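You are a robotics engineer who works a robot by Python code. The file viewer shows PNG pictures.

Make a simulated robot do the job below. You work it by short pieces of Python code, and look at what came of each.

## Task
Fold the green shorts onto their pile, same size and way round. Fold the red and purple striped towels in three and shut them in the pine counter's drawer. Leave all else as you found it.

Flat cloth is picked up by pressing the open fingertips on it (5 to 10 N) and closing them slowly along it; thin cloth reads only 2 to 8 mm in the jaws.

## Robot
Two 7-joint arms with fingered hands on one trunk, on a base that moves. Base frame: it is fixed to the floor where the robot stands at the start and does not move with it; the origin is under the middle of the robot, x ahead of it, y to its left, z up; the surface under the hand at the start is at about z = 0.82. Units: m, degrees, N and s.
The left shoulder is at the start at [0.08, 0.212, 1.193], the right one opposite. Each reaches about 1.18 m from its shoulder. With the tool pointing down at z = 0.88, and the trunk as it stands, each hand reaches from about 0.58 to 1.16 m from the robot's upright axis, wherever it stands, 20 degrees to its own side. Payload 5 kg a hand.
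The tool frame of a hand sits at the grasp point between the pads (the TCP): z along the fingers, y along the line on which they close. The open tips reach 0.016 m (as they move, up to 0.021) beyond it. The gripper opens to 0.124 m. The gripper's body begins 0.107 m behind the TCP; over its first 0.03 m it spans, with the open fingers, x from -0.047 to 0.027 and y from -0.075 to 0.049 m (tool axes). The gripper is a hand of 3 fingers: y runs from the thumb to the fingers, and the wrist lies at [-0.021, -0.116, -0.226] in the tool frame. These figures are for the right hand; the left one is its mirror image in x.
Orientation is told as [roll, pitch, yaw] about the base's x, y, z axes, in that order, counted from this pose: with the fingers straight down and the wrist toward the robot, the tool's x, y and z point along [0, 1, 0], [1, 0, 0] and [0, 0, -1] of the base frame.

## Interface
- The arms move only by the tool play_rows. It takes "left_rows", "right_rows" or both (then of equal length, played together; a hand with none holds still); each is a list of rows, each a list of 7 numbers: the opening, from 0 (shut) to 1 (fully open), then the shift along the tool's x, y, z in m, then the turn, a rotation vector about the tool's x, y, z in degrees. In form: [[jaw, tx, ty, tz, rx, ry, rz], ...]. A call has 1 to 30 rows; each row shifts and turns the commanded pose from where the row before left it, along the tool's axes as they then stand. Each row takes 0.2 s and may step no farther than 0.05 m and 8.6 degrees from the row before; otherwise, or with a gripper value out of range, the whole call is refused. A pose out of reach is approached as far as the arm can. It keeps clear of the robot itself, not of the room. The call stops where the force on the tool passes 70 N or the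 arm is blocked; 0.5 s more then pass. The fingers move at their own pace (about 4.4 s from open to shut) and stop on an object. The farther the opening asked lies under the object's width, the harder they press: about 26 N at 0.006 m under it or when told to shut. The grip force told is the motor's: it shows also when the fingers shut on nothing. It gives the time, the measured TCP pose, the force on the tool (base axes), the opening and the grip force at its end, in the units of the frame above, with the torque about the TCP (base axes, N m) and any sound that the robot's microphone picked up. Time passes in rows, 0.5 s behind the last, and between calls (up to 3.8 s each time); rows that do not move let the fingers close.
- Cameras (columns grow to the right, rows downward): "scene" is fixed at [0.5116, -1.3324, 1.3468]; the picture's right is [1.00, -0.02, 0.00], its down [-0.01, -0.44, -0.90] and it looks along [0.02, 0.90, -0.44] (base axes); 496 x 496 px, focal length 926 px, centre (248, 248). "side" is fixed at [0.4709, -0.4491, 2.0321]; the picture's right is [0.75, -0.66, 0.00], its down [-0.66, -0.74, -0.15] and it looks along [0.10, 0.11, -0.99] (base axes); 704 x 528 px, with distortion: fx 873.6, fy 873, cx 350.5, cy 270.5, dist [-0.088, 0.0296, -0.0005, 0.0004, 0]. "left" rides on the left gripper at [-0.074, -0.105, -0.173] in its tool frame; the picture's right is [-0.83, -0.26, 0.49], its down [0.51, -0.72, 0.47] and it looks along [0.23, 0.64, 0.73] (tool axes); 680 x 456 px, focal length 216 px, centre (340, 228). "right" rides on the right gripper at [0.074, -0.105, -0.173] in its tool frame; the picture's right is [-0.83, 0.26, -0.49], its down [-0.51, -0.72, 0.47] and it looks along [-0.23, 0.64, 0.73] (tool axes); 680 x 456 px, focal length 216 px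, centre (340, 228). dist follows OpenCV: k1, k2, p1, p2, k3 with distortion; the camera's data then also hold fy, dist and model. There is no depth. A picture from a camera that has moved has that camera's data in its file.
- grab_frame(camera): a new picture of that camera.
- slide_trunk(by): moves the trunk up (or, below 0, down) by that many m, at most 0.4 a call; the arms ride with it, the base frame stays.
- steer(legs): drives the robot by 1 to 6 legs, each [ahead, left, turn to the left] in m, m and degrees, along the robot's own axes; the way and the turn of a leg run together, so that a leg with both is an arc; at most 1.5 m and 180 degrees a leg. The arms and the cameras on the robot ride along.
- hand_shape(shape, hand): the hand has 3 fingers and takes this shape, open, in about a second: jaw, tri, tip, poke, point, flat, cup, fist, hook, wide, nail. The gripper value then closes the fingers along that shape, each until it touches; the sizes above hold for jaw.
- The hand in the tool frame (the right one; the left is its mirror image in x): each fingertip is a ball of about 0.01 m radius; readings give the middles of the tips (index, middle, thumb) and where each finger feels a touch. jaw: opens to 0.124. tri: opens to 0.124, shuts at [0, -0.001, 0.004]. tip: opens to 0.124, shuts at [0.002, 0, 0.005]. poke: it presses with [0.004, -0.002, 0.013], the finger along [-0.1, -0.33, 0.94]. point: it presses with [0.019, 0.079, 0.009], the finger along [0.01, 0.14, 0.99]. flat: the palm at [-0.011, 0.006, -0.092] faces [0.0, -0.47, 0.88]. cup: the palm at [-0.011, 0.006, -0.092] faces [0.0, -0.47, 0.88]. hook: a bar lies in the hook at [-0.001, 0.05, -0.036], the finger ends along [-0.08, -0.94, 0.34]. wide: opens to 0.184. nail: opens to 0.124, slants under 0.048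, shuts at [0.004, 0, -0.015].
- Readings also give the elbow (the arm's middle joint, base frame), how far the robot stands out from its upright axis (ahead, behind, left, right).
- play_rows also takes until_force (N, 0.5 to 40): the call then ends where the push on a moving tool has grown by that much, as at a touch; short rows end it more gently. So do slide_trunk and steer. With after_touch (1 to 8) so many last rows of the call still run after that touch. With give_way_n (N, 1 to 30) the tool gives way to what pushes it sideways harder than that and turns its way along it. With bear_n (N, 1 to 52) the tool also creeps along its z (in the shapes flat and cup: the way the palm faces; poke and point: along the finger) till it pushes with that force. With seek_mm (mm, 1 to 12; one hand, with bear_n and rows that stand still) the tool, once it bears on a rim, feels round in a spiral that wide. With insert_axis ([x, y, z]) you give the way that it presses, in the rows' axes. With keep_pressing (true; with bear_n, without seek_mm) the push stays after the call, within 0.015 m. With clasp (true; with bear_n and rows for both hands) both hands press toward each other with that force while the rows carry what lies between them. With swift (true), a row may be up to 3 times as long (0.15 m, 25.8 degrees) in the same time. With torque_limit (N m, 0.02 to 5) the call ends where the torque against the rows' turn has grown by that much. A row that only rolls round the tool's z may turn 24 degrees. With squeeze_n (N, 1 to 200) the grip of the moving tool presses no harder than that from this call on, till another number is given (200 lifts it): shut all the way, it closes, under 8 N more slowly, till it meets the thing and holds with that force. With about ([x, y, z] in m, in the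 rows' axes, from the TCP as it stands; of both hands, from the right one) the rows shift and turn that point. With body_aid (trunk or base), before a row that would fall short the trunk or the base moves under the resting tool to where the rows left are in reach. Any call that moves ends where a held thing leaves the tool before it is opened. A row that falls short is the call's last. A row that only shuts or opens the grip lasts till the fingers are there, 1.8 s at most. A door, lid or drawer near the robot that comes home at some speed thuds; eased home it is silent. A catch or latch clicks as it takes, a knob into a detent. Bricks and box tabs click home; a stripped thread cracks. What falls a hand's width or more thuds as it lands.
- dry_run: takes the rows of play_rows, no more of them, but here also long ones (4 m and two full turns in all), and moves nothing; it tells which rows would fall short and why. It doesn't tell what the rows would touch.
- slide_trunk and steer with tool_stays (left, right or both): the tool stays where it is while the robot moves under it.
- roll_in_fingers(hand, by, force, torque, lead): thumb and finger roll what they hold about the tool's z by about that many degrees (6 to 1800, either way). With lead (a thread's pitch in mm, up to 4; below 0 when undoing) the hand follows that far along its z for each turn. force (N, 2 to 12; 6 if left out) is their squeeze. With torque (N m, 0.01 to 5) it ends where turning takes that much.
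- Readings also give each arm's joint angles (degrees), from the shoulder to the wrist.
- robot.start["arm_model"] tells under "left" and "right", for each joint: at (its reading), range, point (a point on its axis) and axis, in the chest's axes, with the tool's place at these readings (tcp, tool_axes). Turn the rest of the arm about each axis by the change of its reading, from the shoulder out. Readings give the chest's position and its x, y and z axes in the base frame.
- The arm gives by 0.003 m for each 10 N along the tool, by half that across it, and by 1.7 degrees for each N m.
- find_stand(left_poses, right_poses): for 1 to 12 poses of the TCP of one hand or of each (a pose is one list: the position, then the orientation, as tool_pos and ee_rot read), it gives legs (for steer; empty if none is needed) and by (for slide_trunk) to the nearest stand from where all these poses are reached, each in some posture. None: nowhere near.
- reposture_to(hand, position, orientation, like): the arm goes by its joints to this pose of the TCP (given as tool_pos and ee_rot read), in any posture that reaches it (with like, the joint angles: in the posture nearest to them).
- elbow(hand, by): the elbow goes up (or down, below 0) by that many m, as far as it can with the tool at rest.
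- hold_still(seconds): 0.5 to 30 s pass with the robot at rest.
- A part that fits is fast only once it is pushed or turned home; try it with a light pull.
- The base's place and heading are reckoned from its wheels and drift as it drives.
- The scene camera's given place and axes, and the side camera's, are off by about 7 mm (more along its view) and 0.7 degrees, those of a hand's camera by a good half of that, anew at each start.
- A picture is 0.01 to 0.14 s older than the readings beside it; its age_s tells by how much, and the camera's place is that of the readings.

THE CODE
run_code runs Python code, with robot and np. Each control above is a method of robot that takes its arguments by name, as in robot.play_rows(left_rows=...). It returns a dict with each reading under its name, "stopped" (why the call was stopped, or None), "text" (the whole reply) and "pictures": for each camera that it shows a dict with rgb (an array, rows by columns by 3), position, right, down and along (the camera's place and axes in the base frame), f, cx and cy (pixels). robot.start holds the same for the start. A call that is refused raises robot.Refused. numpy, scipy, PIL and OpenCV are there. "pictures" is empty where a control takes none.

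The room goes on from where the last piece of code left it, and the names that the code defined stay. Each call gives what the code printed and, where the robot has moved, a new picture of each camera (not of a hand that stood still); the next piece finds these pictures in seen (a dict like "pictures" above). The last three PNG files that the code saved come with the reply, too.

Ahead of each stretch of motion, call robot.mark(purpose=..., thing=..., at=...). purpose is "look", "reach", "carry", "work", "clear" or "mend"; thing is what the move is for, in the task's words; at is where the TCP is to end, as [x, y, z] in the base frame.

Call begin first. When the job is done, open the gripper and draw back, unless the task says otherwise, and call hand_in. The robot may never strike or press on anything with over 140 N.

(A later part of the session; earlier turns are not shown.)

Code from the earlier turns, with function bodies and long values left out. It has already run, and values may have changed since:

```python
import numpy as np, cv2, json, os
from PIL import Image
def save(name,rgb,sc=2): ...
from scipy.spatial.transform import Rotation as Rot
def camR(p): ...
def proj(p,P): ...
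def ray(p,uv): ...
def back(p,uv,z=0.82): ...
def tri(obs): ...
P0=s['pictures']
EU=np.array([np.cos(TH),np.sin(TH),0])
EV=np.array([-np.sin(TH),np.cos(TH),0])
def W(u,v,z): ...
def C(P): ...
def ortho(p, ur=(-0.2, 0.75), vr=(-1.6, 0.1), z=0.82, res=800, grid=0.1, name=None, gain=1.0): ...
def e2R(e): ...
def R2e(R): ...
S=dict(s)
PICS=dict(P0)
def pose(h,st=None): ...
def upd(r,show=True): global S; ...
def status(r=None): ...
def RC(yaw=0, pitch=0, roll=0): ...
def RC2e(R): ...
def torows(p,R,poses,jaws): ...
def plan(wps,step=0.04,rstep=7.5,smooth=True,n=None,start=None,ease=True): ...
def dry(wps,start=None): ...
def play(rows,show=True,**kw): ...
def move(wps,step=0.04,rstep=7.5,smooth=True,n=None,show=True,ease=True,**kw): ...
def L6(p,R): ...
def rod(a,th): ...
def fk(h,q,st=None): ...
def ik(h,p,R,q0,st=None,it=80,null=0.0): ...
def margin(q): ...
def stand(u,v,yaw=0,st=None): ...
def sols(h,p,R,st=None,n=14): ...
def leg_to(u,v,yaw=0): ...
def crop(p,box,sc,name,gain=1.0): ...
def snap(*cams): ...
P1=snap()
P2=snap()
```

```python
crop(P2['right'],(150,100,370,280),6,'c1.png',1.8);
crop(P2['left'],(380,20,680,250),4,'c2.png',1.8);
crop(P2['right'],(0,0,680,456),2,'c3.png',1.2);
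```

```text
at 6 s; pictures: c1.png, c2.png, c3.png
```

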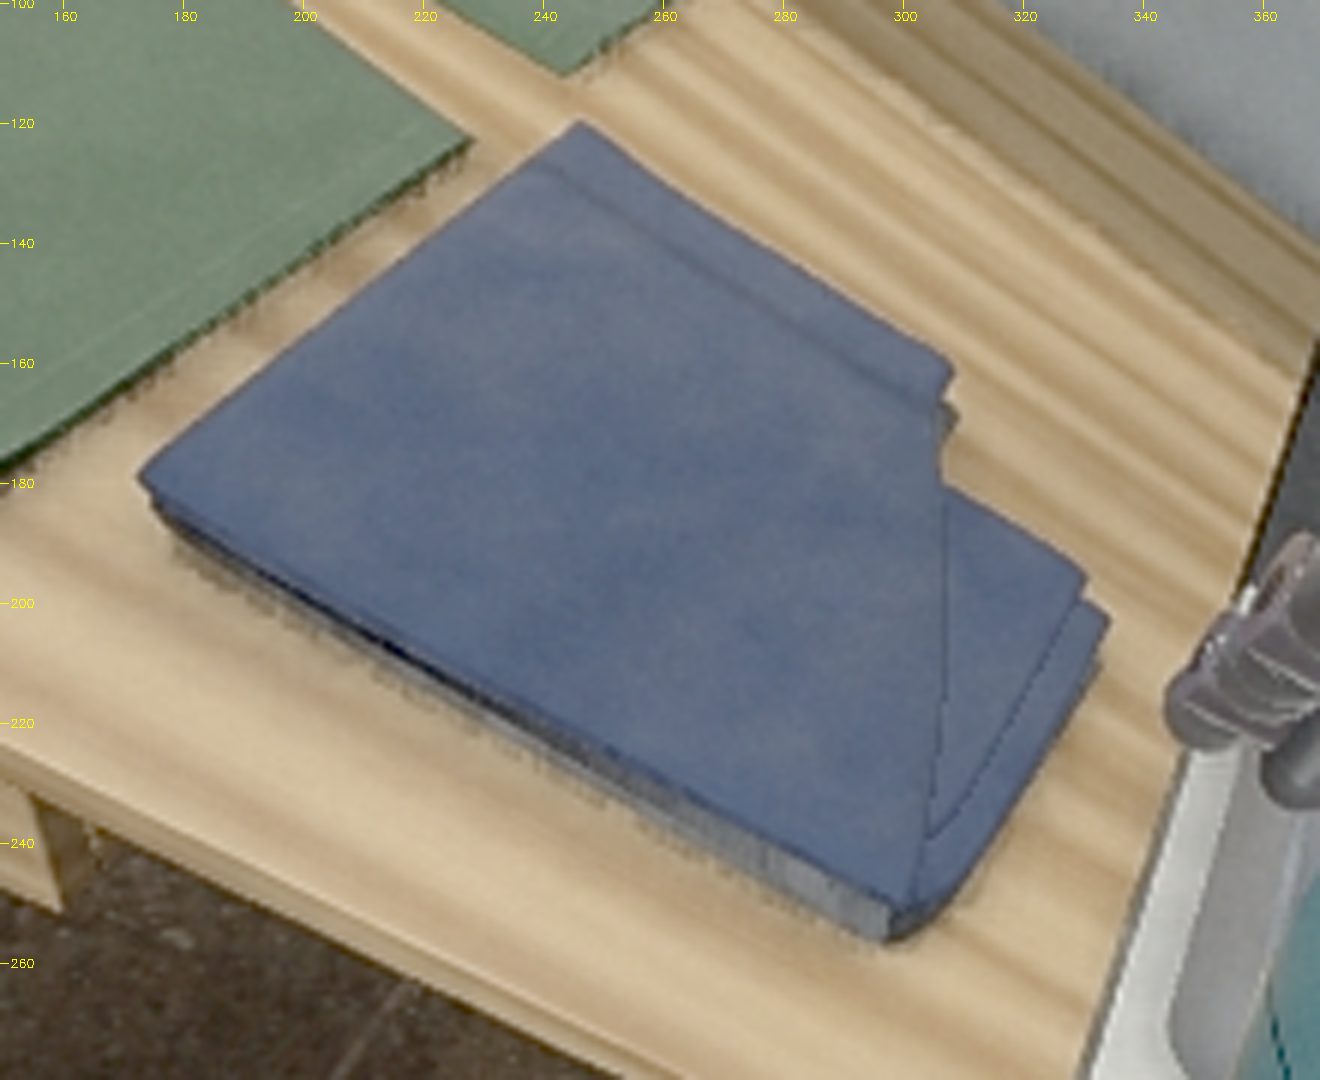

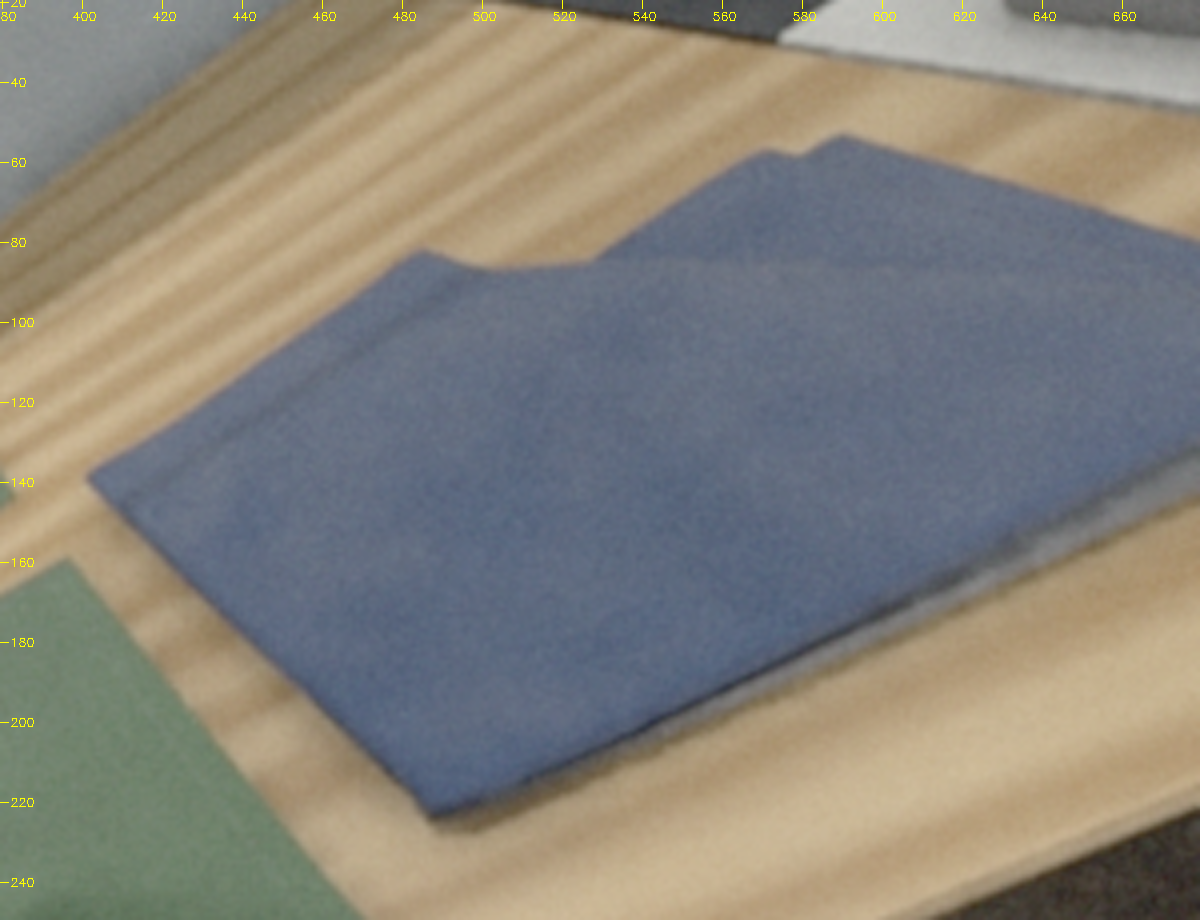

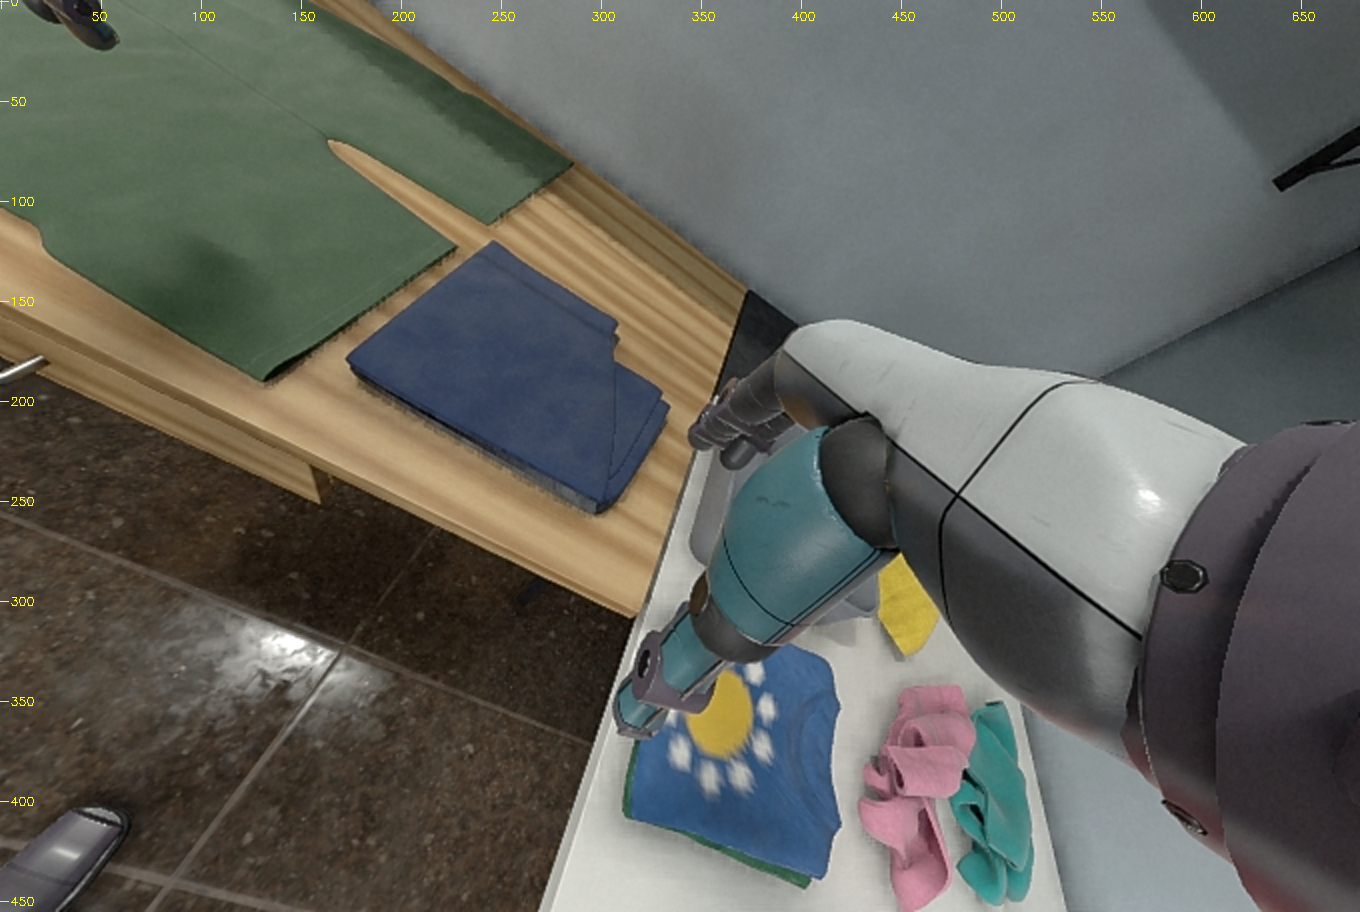

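```python
FE={'crotch':(0.345,-0.663,0.822),'waistN':(0.15,-0.372,0.822),'waistF':(0.548,-0.372,0.822),'hemNo':(0.03,-0.848,0.822),'hemNi':(0.31,-0.848,0.822),'hemFi':(0.375,-0.848,0.822),'hemFo':(0.66,-0.848,0.822),
    'cFL':(0,0,0.82),'purp':(0.316,-0.278,0.822),'pileFL':(0.35,-0.872,0.835),'pileNL':(0.083,-0.878,0.835),'cBR':(0.68,-1.22,0.82)}
IM={'side':P2['side'],'scene':P2['scene'],'r0':P0['right'],'r1':P1['right'],'r2':P2['right'],'l0':P0['left'],'l1':P1['left'],'l2':P2['left']}
def tile(p,uv,r=12,sc=7,label='',mark=None):
    x0=int(round(uv[0]))-r;y0=int(round(uv[1]))-r
    pad=cv2.copyMakeBorder(p['rgb'],60,60,60,60,cv2.BORDER_CONSTANT)
    im=pad[y0+60:y0+60+2*r+1,x0+60:x0+60+2*r+1]; im=np.clip(255*(im/255.)**(1/1.5),0,255).astype(np.uint8)
    im=cv2.resize(im,None,fx=sc,fy=sc,interpolation=cv2.INTER_CUBIC)
    for k in range(2*r+1):
        if (x0+k)%5==0: X=int((k+.5)*sc); cv2.line(im,(X,im.shape[0]-6),(X,im.shape[0]),(255,255,0),1); (x0+k)%10==0 and cv2.putText(im,str(x0+k),(X-12,im.shape[0]-8),0,0.36,(255,255,0),1)
        if (y0+k)%5==0: Y=int((k+.5)*sc); cv2.line(im,(0,Y),(6,Y),(255,255,0),1); (y0+k)%10==0 and cv2.putText(im,str(y0+k),(8,Y+4),0,0.36,(255,255,0),1)
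    cv2.putText(im,label,(40,12),0,0.42,(255,255,255),1)
    if mark is not None: cv2.circle(im,(int((mark[0]-x0+.5)*sc),int((mark[1]-y0+.5)*sc)),2,(255,0,0),-1)
    return im
def mosaic(ts,name,nc=8):
    while len(ts)%nc: ts.append(np.zeros_like(ts[0]))
    Image.fromarray(np.vstack([np.hstack(ts[i:i+nc]) for i in range(0,len(ts),nc)])).save(name)
ts=[];OB={}
for n,p in IM.items():
    g=cv2.GaussianBlur(p['rgb'][...,0],(0,0),0.6)
    for f,x in FE.items():
        uv=proj(p,W(*x)); H,Wd=p['rgb'].shape[:2]
        if 3<uv[0]<Wd-3 and 3<uv[1]<H-3:
            ts.append(tile(p,uv,r=12 if n not in('scene',) else 12,label=n+' '+f))
print(len(ts)); mosaic(ts[:32],'m1.png'); mosaic(ts[32:],'m2.png')
```

```text
54
at 6 s; pictures: m1.png, m2.png
```

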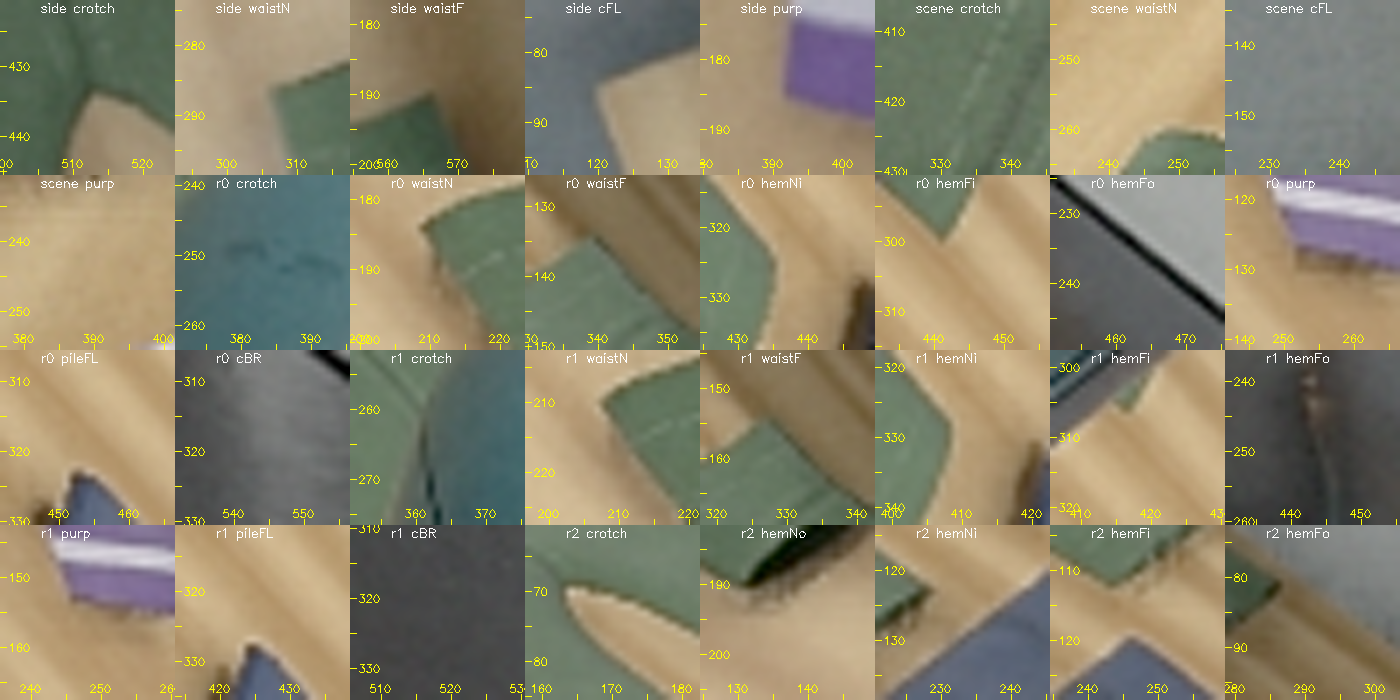

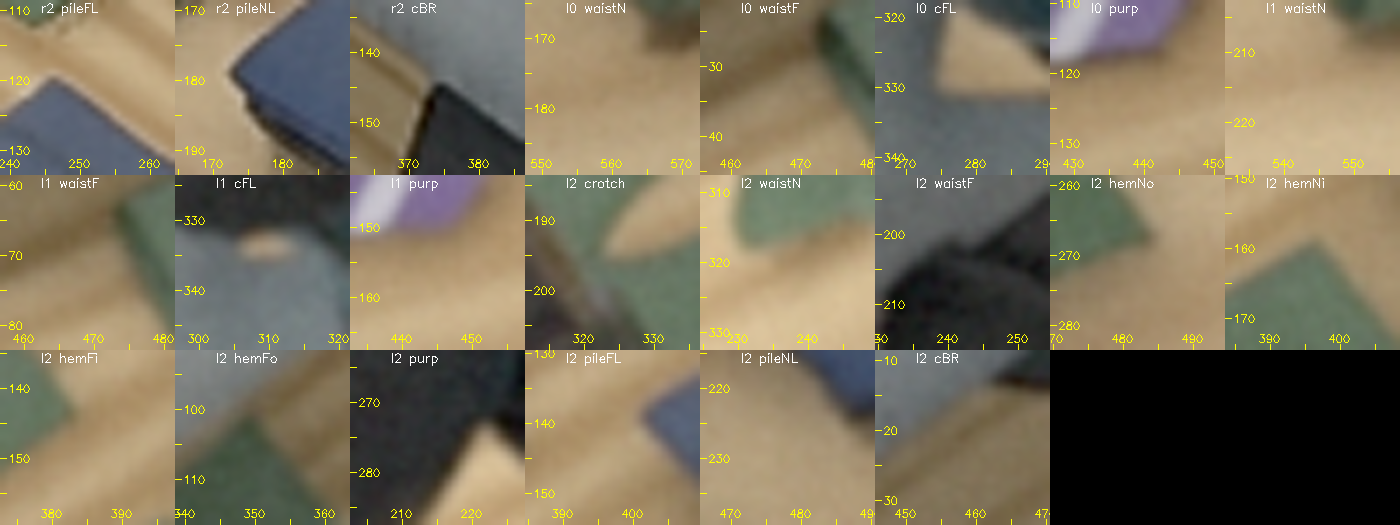

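```python
from scipy.optimize import least_squares
OB={'side':dict(crotch=(513,433.5),waistF=(566,189.8),cFL=(119.8,85),purp=(391.5,185.5)),
'scene':dict(crotch=(334,442),purp=(390,259.5),cFL=(236.5,161)),
'r0':dict(waistF=(339,134),hemNi=(435.5,325.5),hemFi=(441,300),purp=(251.5,126.5),pileFL=(452,322.7)),
'r1':dict(waistF=(327.3,154.5),hemNi=(408.5,329.5),hemFi=(416.5,306.7),purp=(245.7,153),pileFL=(424.2,327.3)),
'r2':dict(crotch=(163.3,69.8),hemNo=(131.5,190.5),hemNi=(228.5,123),hemFi=(243.3,112.2),hemFo=(286.7,81),pileFL=(246.2,119.3),pileNL=(172.3,179),cBR=(373.5,144.3)),
'l0':dict(waistF=(472.3,24),cFL=(274,331),purp=(442.5,117)),
'l1':dict(waistF=(473.5,63),cFL=(305.5,335.5),purp=(447.5,150.5)),
'l2':dict(crotch=(322.5,195.5),hemNo=(484.3,267.7),hemNi=(396.7,158.7),hemFi=(383.5,143.5),hemFo=(349,101),pileFL=(400.8,139),pileNL=(486.5,224),cBR=(462.5,14))}
def adj(p,d):
    Rc=Rot.from_matrix(camR(p)).as_matrix(); q=dict(p); q['position']=p['position']+Rc.T@np.array(d[:3]); Rn=Rot.from_rotvec(d[3:]).as_matrix()@Rc
    q['right'],q['down'],q['along']=Rn; return q
def drift(p,b,c0):
    Rz=Rot.from_euler('z',b[2]).as_matrix(); q=dict(p); q['position']=Rz@(p['position']-c0)+c0+[b[0],b[1],0]
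    for k in('right','down','along'): q[k]=Rz@p[k]
    return q
names=[f for f in FE if f!='waistN']; c0=np.array(S['robot x, y, heading'][:2]+[0])
def cams(x):
    o={}
    for n,p in IM.items():
        i={'si':0,'sc':1}.get(n[:2],2 if n[0]=='r' else 3); q=adj(p,x[6*i:6*i+6])
        # frame = the robot's present reckoning; earlier hand pictures carry the drift
        if n[1] in '01': q=drift(q,x[24:27],c0)
        o[n]=q
    return o
def res(x):
    cs=cams(x); X=x[28:].reshape(-1,3); r=[]
    for n in OB:
        for f,uv in OB[n].items(): r+=list((proj(cs[n],X[names.index(f)])-uv)/(0.7 if n not in('scene',) else 2.0))
    for i,(a,b) in enumerate([(0.010,0.8),(0.010,0.8),(0.004,0.4),(0.004,0.4)]): r+=list(x[6*i:6*i+3]/a)+list(x[6*i+3:6*i+6]/np.radians(b))
    r+=list(x[24:26]/0.008)+[x[26]/np.radians(0.5),(x[27]-0.82)/0.008]
    for f,P in zip(names,X):
        if f[0]=='c' and f!='crotch': r.append((P[2]-x[27])/0.0005)
        elif not f.startswith('pile'): r.append((P[2]-x[27]-0.003)/0.002)
    return np.array(r)
x0=np.concatenate([np.zeros(27),[0.82],np.array([W(*FE[f]) for f in names]).ravel()])
o=least_squares(res,x0,x_scale=0.01); x=o.x
print(np.sqrt((o.fun**2).mean()),np.abs(o.fun).max())
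for i,n in enumerate(['side','scene','right','left']): print(n,x[6*i:6*i+3],np.degrees(x[6*i+3:6*i+6]))
print('drift',x[24:26],np.degrees(x[26]),'z',x[27])
for f,P in zip(names,x[28:].reshape(-1,3)): print(f,C(P))
CAL={n:x[6*i:6*i+6].copy() for i,n in enumerate(['side','scene','right','left'])}
def snap(*cs):
    out={}
    for c in (cs or ('side','scene','left','right')):
        r=robot.grab_frame(camera=c); raw=r['pictures'][c]; out[c]=adj(raw,CAL[c]); out[c]['raw']=raw; PICS[c]=out[c]
    return out
P2c=snap()
a=ortho(P2c['side'],z=x[27]+0.003,grid=0);b=ortho(P2c['right'],z=x[27]+0.003);c=ortho(P2c['left'],z=x[27]+0.003)
Image.fromarray(np.where(b.sum(2,keepdims=True)>140,(a//2+b//2)+np.where(a.sum(2,keepdims=True)==0,b//2,0),a).astype(np.uint8)).save('o1.png')
Image.fromarray(b//2+c//2).save('o2.png')
```

```text
0.5460781670067325 1.6683888195760956
side [-0.     -0.0005 -0.0038] [-0.3338  0.2061 -0.076 ]
scene [ 0.0019 -0.0127  0.006 ] [-0.6527  0.1105  0.0489]
right [ 0.0053  0.0025 -0.0019] [ 0.3548 -0.2423 -0.038 ]
left [-0.0011  0.0022  0.0058] [ 0.4488  0.023  -0.0831]
drift [0.0019 0.003 ] 0.31626262648637915 z 0.8197041657783137
crotch [ 0.3443 -0.6561  0.8206]
waistF [ 0.5441 -0.3646  0.826 ]
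hemNo [ 0.0303 -0.8464  0.823 ]
hemNi [ 0.3082 -0.8459  0.8236]
hemFi [ 0.3794 -0.8434  0.822 ]
hemFo [ 0.6625 -0.8407  0.8226]
cFL [-0.0055  0.014   0.8197]
purp [ 0.3137 -0.2711  0.8228]
pileFL [ 0.3378 -0.8729  0.8379]
pileNL [ 0.0769 -0.881   0.8412]
cBR [ 0.6777 -1.2252  0.8196]
at 6 s; pictures: o1.png, o2.png
```

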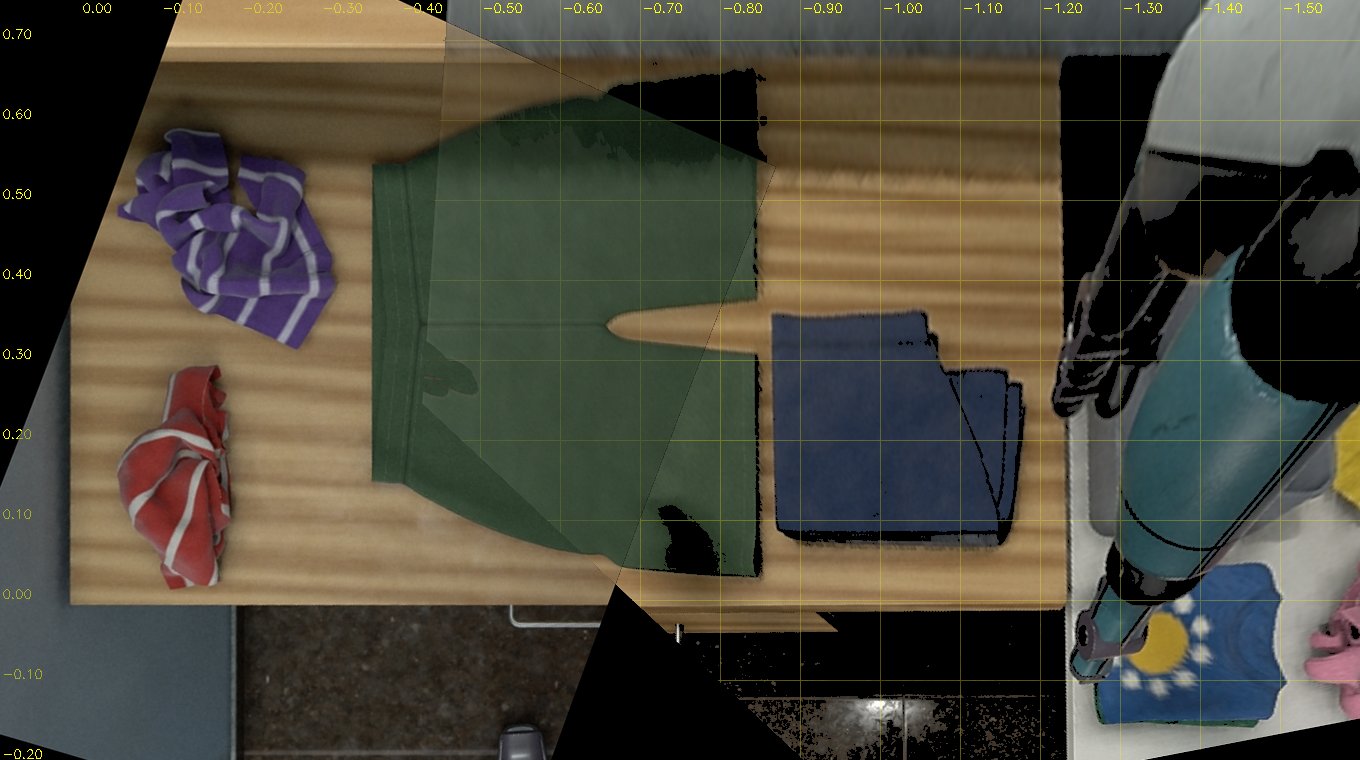

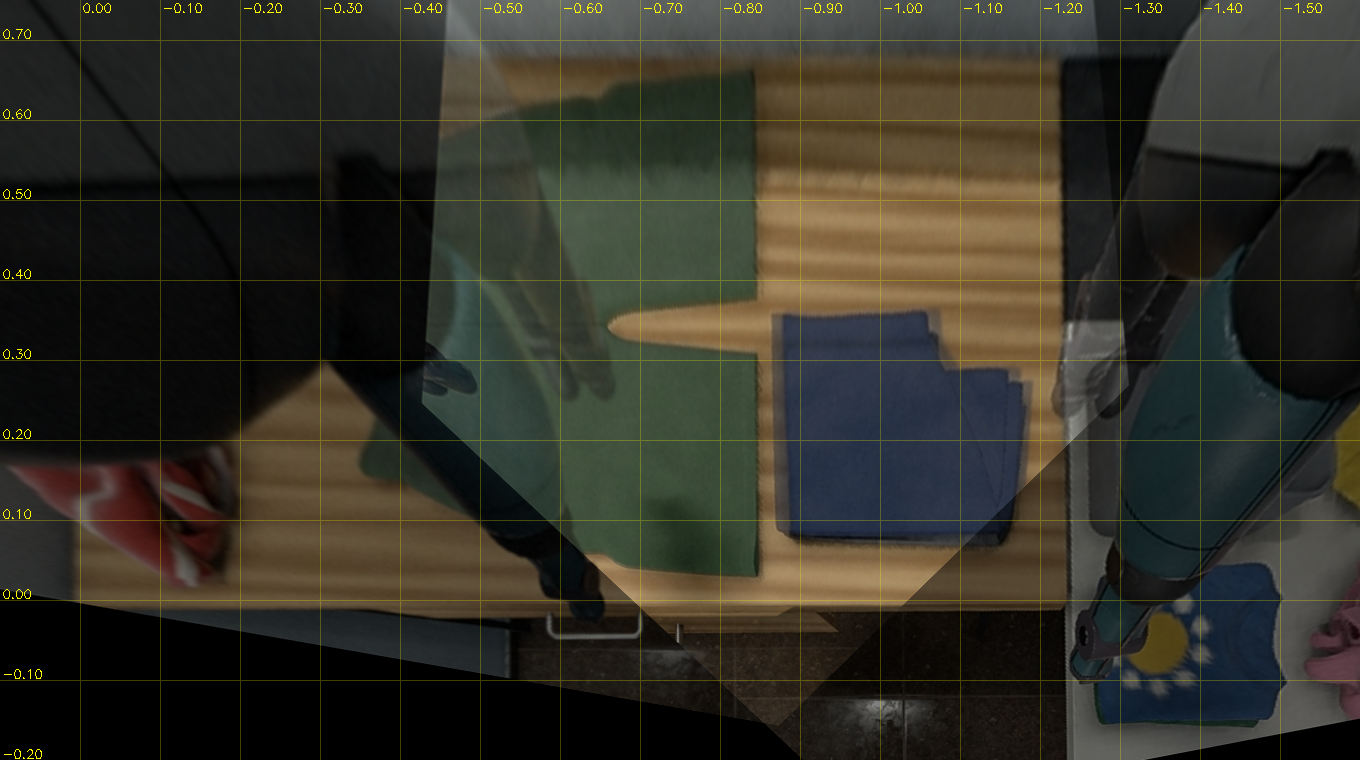

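```python
def onu(p,uv,u0):
    d=ray(p,uv); cu=C(p['position']); du=np.array([d@EU,d@EV,d[2]]); return cu+(u0-cu[0])/du[0]*du
print('bracket',onu(P2c['right'],(637,93),0.68),onu(P2c['right'],(679,64),0.68))
for z in (1.45,1.5,1.55,1.6): print('shelf front',C(back(P2c['side'],(640,125),z)))
for n,uv in dict(FL=(246.2,119.3),NL=(172.3,179),FR=(308.3,161),hem1=(330.5,195.5),hem2=(334.5,202.5),NR=(301,252)).items(): print(n,C(back(P2c['right'],uv,0.839)))
X,e=tri([(adj(P0['side'],CAL['side']),(231,452)),(adj(P0['right'],CAL['right']),(162,379)),(P2c['left'],(338,393))]); print('handle L',C(X),e)
X,e=tri([(adj(P1['right'],CAL['right']),(225,437)),(P2c['left'],(408,370))]); print('handle R',C(X),e)
X,e=tri([(P2c['right'],(159.5,251.5)),(P2c['left'],(533,294))]); print('drawer front low right',C(X),e)
print('knee',[C(back(P1['side'],(97,395),z)) for z in (0.1,0.3,0.5)])
def best(h,p,R,st,emin=1.0,n=12):
    ss=[(margin(q),q,C(e)) for q,e in sols(h,p,R,st,n) if e[2]>emin and abs(q[4])<120]
    return max(ss,key=lambda x:x[0]) if ss else None
for ub in (-0.40,-0.33):
    st=stand(ub,-0.68); print('base',ub)
    for h,P_,R_ in [('left',(0.17,-0.385,0.835),RC()),('left',(0.52,-0.385,0.835),RC()),('right',(0.055,-0.825,0.835),RC()),('right',(0.345,-0.825,1.12),RC()),('right',(0.635,-0.825,0.835),RC()),('left',(0.37,-0.63,0.835),RC(90)),('right',(0.60,-0.63,0.835),RC(90)),('right',(0.60,-0.63,0.835),RC(65))]:
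        b=best(h,W(*P_),R_,st); print(' ',h,P_,None if b is None else (round(b[0]),b[1].round(0),b[2].round(2)))
```

```text
bracket [ 0.68   -1.6938  1.3662] [ 0.68   -1.6864  1.4363]
shelf front [ 0.4106 -0.431   1.45  ]
shelf front [ 0.3887 -0.4404  1.5   ]
shelf front [ 0.3668 -0.4498  1.55  ]
shelf front [ 0.3448 -0.4593  1.6   ]
FL [ 0.3382 -0.8726  0.839 ]
NL [ 0.0786 -0.8797  0.839 ]
FR [ 0.3374 -1.0581  0.839 ]
hem1 [ 0.2688 -1.1553  0.839 ]
hem2 [ 0.2544 -1.1729  0.839 ]
NR [ 0.0751 -1.1497  0.839 ]
handle L [-0.0373 -0.5485  0.7548] [np.float64(0.005366349731785708), np.float64(0.006050362435504072), np.float64(0.0009678229748136881)]
handle R [-0.0392 -0.6798  0.7596] [np.float64(0.002972191375948667), np.float64(0.002972191375948593)]
drawer front low right [-0.0033 -0.9043  0.6986] [np.float64(0.0007693743664882997), np.float64(0.000769374366488271)]
knee [array([-0.3681, -0.3379,  0.1   ]), array([-0.3141, -0.359 ,  0.3   ]), array([-0.2601, -0.38  ,  0.5   ])]
base -0.4
  left (0.17, -0.385, 0.835) (15, array([-49., 116.,  36., 129.,  24., -51.,  96.]), array([-0.11, -0.04,  1.32]))
  left (0.52, -0.385, 0.835) (65, array([ 93.,  43., -82.,  74.,  53., -50.,  42.]), array([ 0.02, -0.17,  1.15]))
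  right (0.055, -0.825, 0.835) (0, array([-59., 134.,  39., 144.,  17., -75., 120.]), array([ 0.01, -1.22,  1.3 ]))
  right (0.345, -0.825, 1.12) (20, array([ 94.,  43., -55., 112.,  51., -95.,  55.]), array([ 0.02, -1.19,  1.17]))
  right (0.635, -0.825, 0.835) (39, array([ 94.,  16., -72.,  41.,  50., -50.,  31.]), array([ 0.1 , -0.99,  1.13]))
  left (0.37, -0.63, 0.835) (6, array([ 102.,   14.,  -99.,   75., -115.,  109.,  -28.]), array([ 0.12, -0.38,  1.18]))
  right (0.6, -0.63, 0.835) None
  right (0.6, -0.63, 0.835) None
base -0.33
  left (0.17, -0.385, 0.835) (6, array([-36., 121.,  15., 138.,  12., -52., 113.]), array([-0.03, -0.06,  1.37]))
  left (0.52, -0.385, 0.835) (56, array([ 85.,  49., -73.,  88.,  45., -56.,  46.]), array([ 0.03, -0.13,  1.12]))
  right (0.055, -0.825, 0.835) None
  right (0.345, -0.825, 1.12) (8, array([  82.,   40.,  -41.,  123.,   46., -107.,   53.]), array([ 0.07, -1.18,  1.1 ]))
  right (0.635, -0.825, 0.835) (46, array([ 82.,  23., -57.,  64.,  35., -62.,  36.]), array([ 0.13, -1.05,  1.06]))
  left (0.37, -0.63, 0.835) None
  right (0.6, -0.63, 0.835) None
  right (0.6, -0.63, 0.835) (35, array([ 96.,  12., -80.,  45.,  98., -52., -42.]), array([ 0.19, -0.95,  1.14]))
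at 6 s; pictures: none, as the robot has not moved
```

```python
def simik(h,poses,st=None,q0=None,verbose=True):
    q=np.array(q0 if q0 is not None else S[h+'_joint angles'],float); out=[]
    for p,R in poses:
        q,e=ik(h,p,R,q,st); out.append((q,e,C(fk(h,q,st)[2][3])))
    if verbose:
        for q,e,el in out[::max(1,len(out)//5)]+[out[-1]]: print('   ',h[0],q.round(0),round(e,4),el.round(2))
    return out
wp={'left':[(W(0.13,-0.48,0.96),RC(),0.34),(W(0.168,-0.39,0.875),RC(),0.34)],'right':[(W(0.035,-0.92,0.98),RC(),0.34),(W(0.052,-0.82,0.875),RC(),0.34)]}
rows,ps=plan(wp); print(len(rows['left']))
for h in wp: simik(h,ps[h])
r=robot.dry_run(left_rows=rows['left'],right_rows=rows['right']); print(r['text'])
```

```text
12
    l [  31.  -23.  -25.  137.  -34. -113.   -1.] 0.0 [-0.32 -0.66  0.85]
    l [  35.  -20.  -14.  138.  -26. -113.   -7.] 0.0 [-0.29 -0.63  0.85]
    l [  38.  -17.   -4.  137.  -18. -113.  -11.] 0.0 [-0.26 -0.6   0.84]
    l [  40.  -14.    4.  134.  -12. -111.  -14.] 0.0 [-0.25 -0.57  0.84]
    l [  40.  -11.   11.  130.   -6. -108.  -17.] 0.0 [-0.24 -0.54  0.84]
    l [  39.   -9.   16.  125.   -2. -101.  -19.] 0.0 [-0.26 -0.52  0.83]
    l [ 38.  -8.  17. 123.  -0. -99. -20.] 0.0 [-0.26 -0.52  0.82]
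    r [ 39. 135. -45. 142.  53. -15.  69.] 0.0 [-0.46 -1.24  1.59]
    r [ 36. 124. -32. 144.  51. -32.  75.] 0.0151 [-0.42 -1.29  1.53]
    r [ 20. 111. -11. 144.  48. -50.  79.] 0.0343 [-0.35 -1.33  1.44]
    r [-13. 114.  18. 144.  41. -57.  92.] 0.0318 [-0.25 -1.31  1.42]
    r [-29. 125.  29. 144.  34. -60. 107.] 0.01 [-0.15 -1.26  1.43]
    r [-43. 135.  35. 141.  28. -65. 117.] 0.0 [-0.07 -1.2   1.39]
    r [-46. 137.  36. 140.  26. -66. 119.] 0.0 [-0.05 -1.19  1.38]
right hand would fall short: row 3, 4, 5, 6, 7, 8, 9, 10, 11 (row 3: joint 4 at its end (1 is at the shoulder); short by 0.027 m and 0.0 degrees; another posture of the arm reaches the last pose; with body_aid the robot looks for a place from which the rows are in reach)
left fingertips at the last pose, as now bent (base frame): [[0.601, -0.347, 0.871], [0.61, -0.324, 0.87], [0.471, -0.287, 0.874]]
right fingertips at the last pose, as now bent (base frame): [[0.345, -0.69, 0.871], [0.337, -0.714, 0.87], [0.208, -0.647, 0.873]]
at 6 s; pictures: scene, side
```

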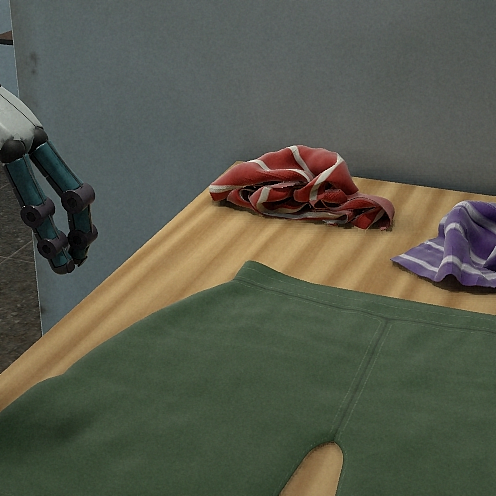

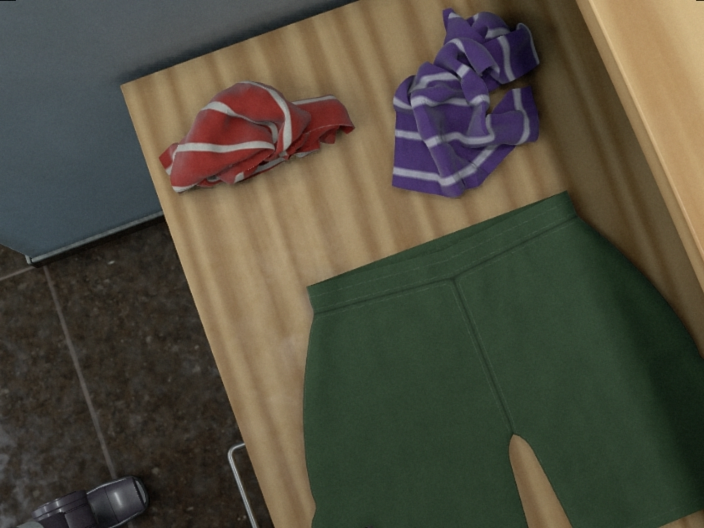

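```python
def family(h,p,R,q0,st=None,dstep=6,nmax=60):
    q0,e=ik(h,p,R,q0,st)
    if e>2e-3: return []
    out=[q0]
    for sg in (1,-1):
        q=q0.copy(); prev=None; L=[]
        for k in range(nmax):
            pp,RR,pts,axs=fk(h,q,st); J=np.vstack([np.cross(axs,pp-pts).T,axs.T]); nv=np.linalg.svd(J)[2][-1]
            nv=nv*sg*np.sign(nv[np.abs(nv).argmax()]) if prev is None else nv*np.sign(nv@prev); prev=nv
            qn=q+nv*dstep
            if margin(qn)<0: break
            q,e=ik(h,p,R,qn,st)
            if e>1e-3: break
            L.append(q)
        out=out+L if sg==1 else L[::-1]+out
    return out
def showfam(h,p,R,q0,st=None,every=3):
    F=family(h,p,R,q0,st); print(h,C(p),RC2e(R).round(0),len(F))
    for q in F[::every]: print('    ',q.round(0),C(fk(h,q,st)[2][3]).round(2),round(margin(q)))
    return F
QN=[55,45,-35,125,30,-88,45]
showfam('left',W(0.168,-0.39,0.91),RC(),QN);showfam('right',W(0.052,-0.82,0.92),RC(),QN);
```

```text
left [ 0.168 -0.39   0.91 ] [0. 0. 0.] 51
     [ 141.   58. -143.  125.   39.  -48.   89.] [-0.16 -0.06  1.37] 4
     [ 132.   63. -131.  125.   41.  -52.   82.] [-0.18 -0.04  1.33] 16
     [ 122.   66. -119.  125.   41.  -56.   77.] [-0.19 -0.03  1.29] 19
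     [ 111.   68. -106.  125.   42.  -59.   72.] [-0.2  -0.03  1.25] 19
     [ 99.  68. -93. 125.  42. -62.  69.] [-0.21 -0.03  1.22] 19
     [ 88.  68. -80. 125.  41. -65.  65.] [-0.22 -0.03  1.19] 19
     [ 77.  67. -66. 125.  41. -68.  61.] [-0.23 -0.03  1.16] 19
     [ 66.  64. -54. 125.  40. -72.  56.] [-0.24 -0.04  1.12] 19
     [ 56.  60. -41. 125.  38. -76.  51.] [-0.25 -0.05  1.07] 19
     [ 48.  54. -29. 125.  36. -81.  44.] [-0.27 -0.08  1.02] 19
     [ 42.  45. -19. 125.  32. -87.  36.] [-0.27 -0.13  0.96] 19
     [ 39.  35. -11. 125.  28. -92.  26.] [-0.28 -0.19  0.9 ] 19
     [ 37.  25.  -3. 125.  22. -97.  16.] [-0.28 -0.26  0.86] 18
     [  37.   14.    3.  125.   15. -101.    5.] [-0.27 -0.34  0.83] 14
     [  38.    4.    9.  125.    8. -103.   -6.] [-0.26 -0.42  0.82] 12
     [  40.   -6.   15.  125.    1. -104.  -17.] [-0.24 -0.5   0.83] 11
     [  44.  -15.   22.  125.   -7. -103.  -28.] [-0.22 -0.57  0.85] 8
right [ 0.052 -0.82   0.92 ] [0. 0. 0.] 49
     [ 143.   42. -146.  142.   32.  -63.  120.] [-0.06 -1.18  1.43] 1
     [ 135.   49. -137.  142.   33.  -69.  111.] [-0.08 -1.22  1.37] 2
     [ 125.   54. -125.  142.   34.  -73.  103.] [-0.1  -1.25  1.32] 2
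     [ 114.   57. -114.  142.   34.  -77.   97.] [-0.12 -1.26  1.26] 2
     [ 103.   59. -101.  142.   33.  -81.   91.] [-0.13 -1.27  1.22] 2
     [ 92.  60. -89. 142.  32. -84.  86.] [-0.15 -1.28  1.18] 2
     [ 80.  59. -76. 142.  31. -87.  81.] [-0.17 -1.27  1.13] 2
     [ 69.  57. -64. 142.  30. -91.  75.] [-0.18 -1.26  1.09] 2
     [ 59.  53. -52. 142.  27. -94.  68.] [-0.21 -1.25  1.04] 2
     [ 50.  48. -41. 142.  25. -98.  60.] [-0.23 -1.22  0.98] 2
     [  42.   40.  -32.  142.   20. -102.   51.] [-0.26 -1.18  0.93] 2
     [  36.   31.  -24.  142.   15. -105.   41.] [-0.28 -1.12  0.88] 2
     [  32.   22.  -17.  142.   10. -108.   29.] [-0.31 -1.05  0.84] 2
     [  29.   11.  -12.  142.    3. -109.   18.] [-0.33 -0.97  0.81] 2
     [  28.    1.   -7.  142.   -4. -109.    6.] [-0.34 -0.89  0.8 ] 2
     [  27.  -10.   -2.  142.  -10. -108.   -6.] [-0.35 -0.8   0.81] 2
     [  27.  -21.    3.  142.  -16. -105.  -18.] [-0.35 -0.72  0.83] 2
at 6 s; pictures: none, as the robot has not moved
```

```python
def jpath(h,q1,n=6):
    q0=np.array(S[h+'_joint angles'])
    for t in np.linspace(0,1,n):
        p,R,pts,_=fk(h,q0+(np.array(q1)-q0)*t); print('   ',h[0],'tcp',C(p).round(2),'wr',C(pts[5]).round(2),'el',C(pts[3]).round(2))
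def repost(h,p,R,like,show=True):
    r=robot.reposture_to(hand=h,position=[float(x) for x in p],orientation=[float(x) for x in R2e(R)],like=[float(x) for x in like]); return upd(r,show)
def mark(purpose,thing,p): robot.mark(purpose=purpose,thing=thing,at=[round(float(x),3) for x in p])
qL,_=ik('left',W(0.168,-0.39,0.92),RC(),[42,45,-19,125,32,-87,36]); qR,_=ik('right',W(0.056,-0.82,0.93),RC(),[50,48,-41,142,25,-98,60])
jpath('left',qL); jpath('right',qR)
```

```text
l tcp [ 0.04 -0.71  0.99] wr [-0.08 -0.69  1.22] el [-0.33 -0.67  0.85]
    l tcp [ 0.08 -0.67  0.95] wr [-0.05 -0.65  1.17] el [-0.31 -0.56  0.82]
    l tcp [ 0.11 -0.62  0.91] wr [-0.02 -0.6   1.13] el [-0.28 -0.44  0.81]
    l tcp [ 0.14 -0.55  0.89] wr [ 0.01 -0.53  1.11] el [-0.27 -0.33  0.84]
    l tcp [ 0.16 -0.47  0.89] wr [ 0.04 -0.45  1.12] el [-0.26 -0.22  0.89]
    l tcp [ 0.17 -0.39  0.92] wr [ 0.05 -0.37  1.15] el [-0.27 -0.13  0.96]
    r tcp [-0.05 -1.16  1.06] wr [-0.16 -1.18  1.29] el [-0.46 -1.22  1.61]
    r tcp [-0.03 -1.12  0.99] wr [-0.14 -1.14  1.22] el [-0.44 -1.31  1.49]
    r tcp [ 0.   -1.06  0.93] wr [-0.11 -1.08  1.16] el [-0.4  -1.36  1.35]
    r tcp [ 0.03 -0.98  0.91] wr [-0.08 -1.01  1.14] el [-0.35 -1.35  1.21]
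    r tcp [ 0.05 -0.9   0.91] wr [-0.07 -0.92  1.13] el [-0.28 -1.31  1.09]
    r tcp [ 0.06 -0.82  0.93] wr [-0.06 -0.84  1.16] el [-0.22 -1.22  0.98]
at 6 s; pictures: none, as the robot has not moved
```

```python
mark('reach','green shorts',W(0.168,-0.39,0.87))
repost('left',W(0.168,-0.39,0.93),RC(),qL,False)
mark('reach','green shorts',W(0.052,-0.82,0.87))
repost('right',W(0.056,-0.82,0.93),RC(),qR)
move({'left':[(W(0.168,-0.39,0.865),RC(),0.33)],'right':[(W(0.052,-0.82,0.865),RC(),0.33)]},n=12)
print(S['left_fingertips'],S['right_fingertips'])
P3=snap()
def tips(h):
    p,R=pose(h); return np.array(S[h+'_fingertips'])@R.T+p
def overlay(cam,pts,col=(255,0,0),im=None):
    im=cam['rgb'].copy() if im is None else im
    for uv in proj(cam,np.array(pts)).reshape(-1,2):
        if abs(uv).max()<5000: cv2.circle(im,(int(round(uv[0])),int(round(uv[1]))),1,col,-1)
    return im
def handview(h,name,z=0.822,box=(170,90,510,430),sc=3):
    t=tips(h); g=t.copy(); g[:,2]=z
    im=overlay(PICS[h],t); im=overlay(PICS[h],g,(0,255,255),im); crop(im,box,sc,name,1.3)
handview('left','c1.png');handview('right','c2.png')
```

```text
Traceback (most recent call last):
  File "code18", line 5, in <module>
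    repost('right',W(0.056,-0.82,0.93),RC(),qR)
    ~~~~~~^^^^^^^^^^^^^^^^^^^^^^^^^^^^^^^^^^^^^
  File "code17", line 7, in repost
    r=robot.reposture_to(hand=h,position=[float(x) for x in p],orientation=[float(x) for x in R2e(R)],like=[float(x) for x in like]); return upd(r,show)
Refused: it found no way there; nothing moved
at 10 s; pictures: scene, left, side
```

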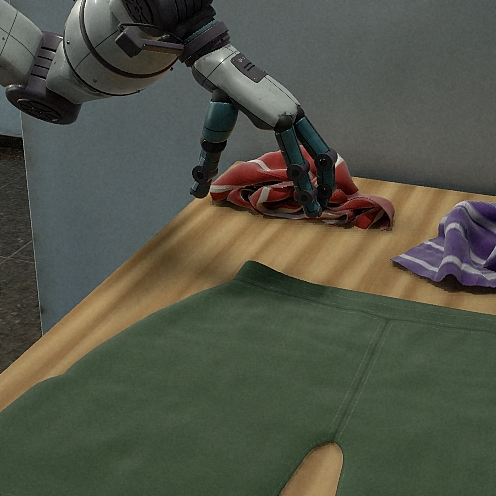

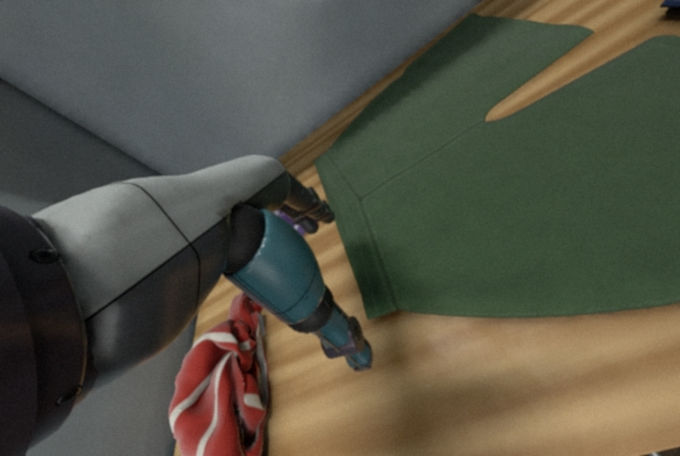

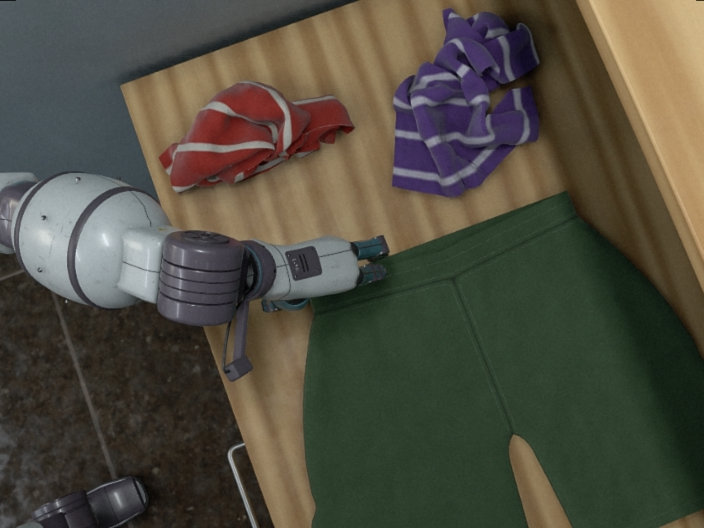

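```python
status()
for tgt in [(0.10,-0.83,0.93),(0.14,-0.85,0.95),(0.18,-0.86,0.98)]:
    qR,_=ik('right',W(*tgt),RC(),[55,50,-41,135,28,-93,58]); print(qR.round(0),C(fk('right',qR)[2][3]))
    try:
        repost('right',W(*tgt),RC(),qR); break
    except robot.Refused as e: print(e)
```

```text
t 10.2 stopped: None base [-0.1588, -0.3507, -20.3]
  L C [ 0.1683 -0.3901  0.9303] rpyC [-0.  -0.3 -0. ] F [0.0, 0.1, 0.3] open 0.1237 gf 0.0 q [43.4, 45.1, -18.1, 125.5, 33.5, -88.9, 35.6] elb [-0.27 -0.13  0.96]
  R C [-0.0489 -1.1575  1.0591] rpyC [0.5 0.1 0.5] F [-0.1, 0.1, -0.3] open 0.1237 gf 0.1 q [38.7, 137.7, -48.0, 140.1, 52.9, -9.8, 68.0] elb [-0.46 -1.23  1.61]
[ 55.  48. -42. 136.  29. -95.  59.] [-0.204  -1.2215  1.0011]
it found no way there; nothing moved
[ 58.  49. -40. 132.  33. -94.  55.] [-0.1901 -1.2248  1.0162]
it found no way there; nothing moved
[ 63.  47. -39. 127.  36. -94.  52.] [-0.1646 -1.2173  1.0291]
t 15.9 stopped: None base [-0.1588, -0.3506, -20.3]
  L C [ 0.1684 -0.3901  0.9299] rpyC [-0.  -0.2 -0.1] F [0.3, 0.1, 0.0] open 0.1237 gf 0.0 q [43.4, 45.0, -18.2, 125.4, 33.4, -88.9, 35.5] elb [-0.27 -0.13  0.96]
  R C [ 0.1797 -0.8603  0.9795] rpyC [-0.3  0.  -0. ] F [-0.4, -0.5, -0.6] open 0.1237 gf 0.1 q [62.1, 46.5, -37.7, 127.1, 35.8, -94.9, 51.2] elb [-0.17 -1.21  1.02]
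at 16 s; pictures: scene, right, side
```

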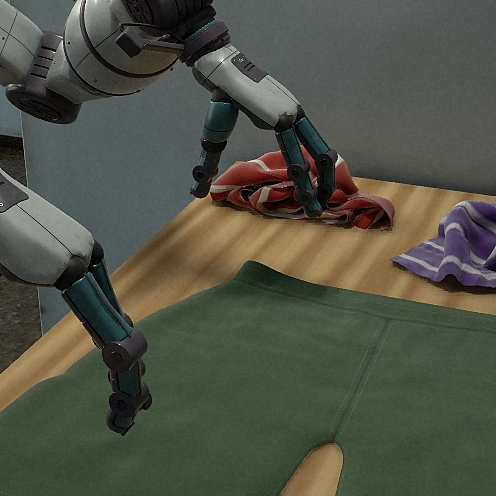

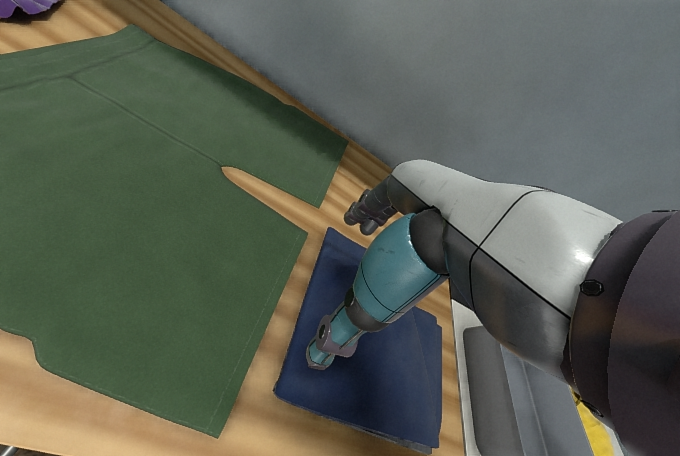

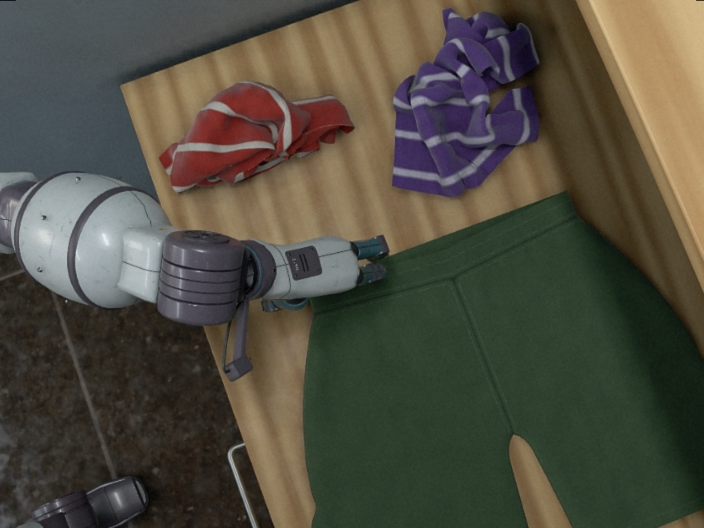

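```python
P3=snap()
print('hemNo',C(back(P3['right'],(219,438),0.822)),'hemFo',C(back(P3['right'],(348,143),0.822)),'waistN',C(back(P3['left'],(366,319),0.826)))
wp={'left':[(W(0.168,-0.39,0.865),RC(),0.33)],'right':[(W(0.052,-0.82,0.865),RC(),0.33)]}
rows,ps=plan(wp,n=12)
r=robot.dry_run(left_rows=rows['left'],right_rows=rows['right']); print(r['text'])
def tips(h):
    p,R=pose(h); return np.array(S[h+'_fingertips'])@R.T+p
def overlay(cam,pts,col=(255,0,0),im=None):
    im=cam['rgb'].copy() if im is None else im
    for uv in proj(cam,np.array(pts)).reshape(-1,2):
        if abs(uv).max()<5000: cv2.circle(im,(int(round(uv[0])),int(round(uv[1]))),1,col,-1)
    return im
def handview(h,name,z=0.822,box=(190,130,490,400),sc=3.5):
    t=tips(h); g=t.copy(); g[:,2]=z
    im=overlay(PICS[h],t); im=overlay(PICS[h],g,(0,255,255),im); crop(im,box,sc,name,1.3)
if 'fall short' not in r['text']:
    mark('reach','green shorts',W(0.052,-0.82,0.865))
    play(rows)
    print(S['left_fingertips'],S['right_fingertips'])
    P4=snap(); handview('left','c1.png');handview('right','c2.png')
```

```text
hemNo [ 0.0252 -0.8519  0.822 ] hemFo [ 0.6585 -0.8362  0.822 ] waistN [ 0.1495 -0.3638  0.826 ]
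every row is in reach
left fingertips at the last pose, as now bent (base frame): [[0.601, -0.347, 0.861], [0.611, -0.324, 0.86], [0.471, -0.287, 0.864]]
right fingertips at the last pose, as now bent (base frame): [[0.346, -0.689, 0.862], [0.338, -0.712, 0.861], [0.209, -0.646, 0.864]]
t 18.8 stopped: None base [-0.1588, -0.3507, -20.3]
  L C [ 0.1677 -0.3906  0.8659] rpyC [-0.2  0.2 -0. ] F [0.1, 0.0, 0.4] open 0.0413 gf 0.1 q [38.4, 44.1, -19.5, 122.4, 29.5, -82.3, 34.9] elb [-0.29 -0.13  0.94]
  R C [ 0.0519 -0.8192  0.8658] rpyC [ 0.3  0.1 -0.1] F [0.0, 0.1, -0.1] open 0.0414 gf 0.1 q [45.6, 48.6, -44.9, 139.0, 19.0, -91.6, 61.6] elb [-0.25 -1.22  0.97]
[[-0.007, 0.0295, 0.0055], [0.0144, 0.0299, 0.005], [0.0003, -0.0319, 0.0034]] [[0.0088, 0.0302, 0.0049], [-0.0144, 0.0315, 0.0054], [0.0007, -0.0319, 0.0032]]
at 19 s; pictures: scene, right, left, side, c1.png, c2.png
```

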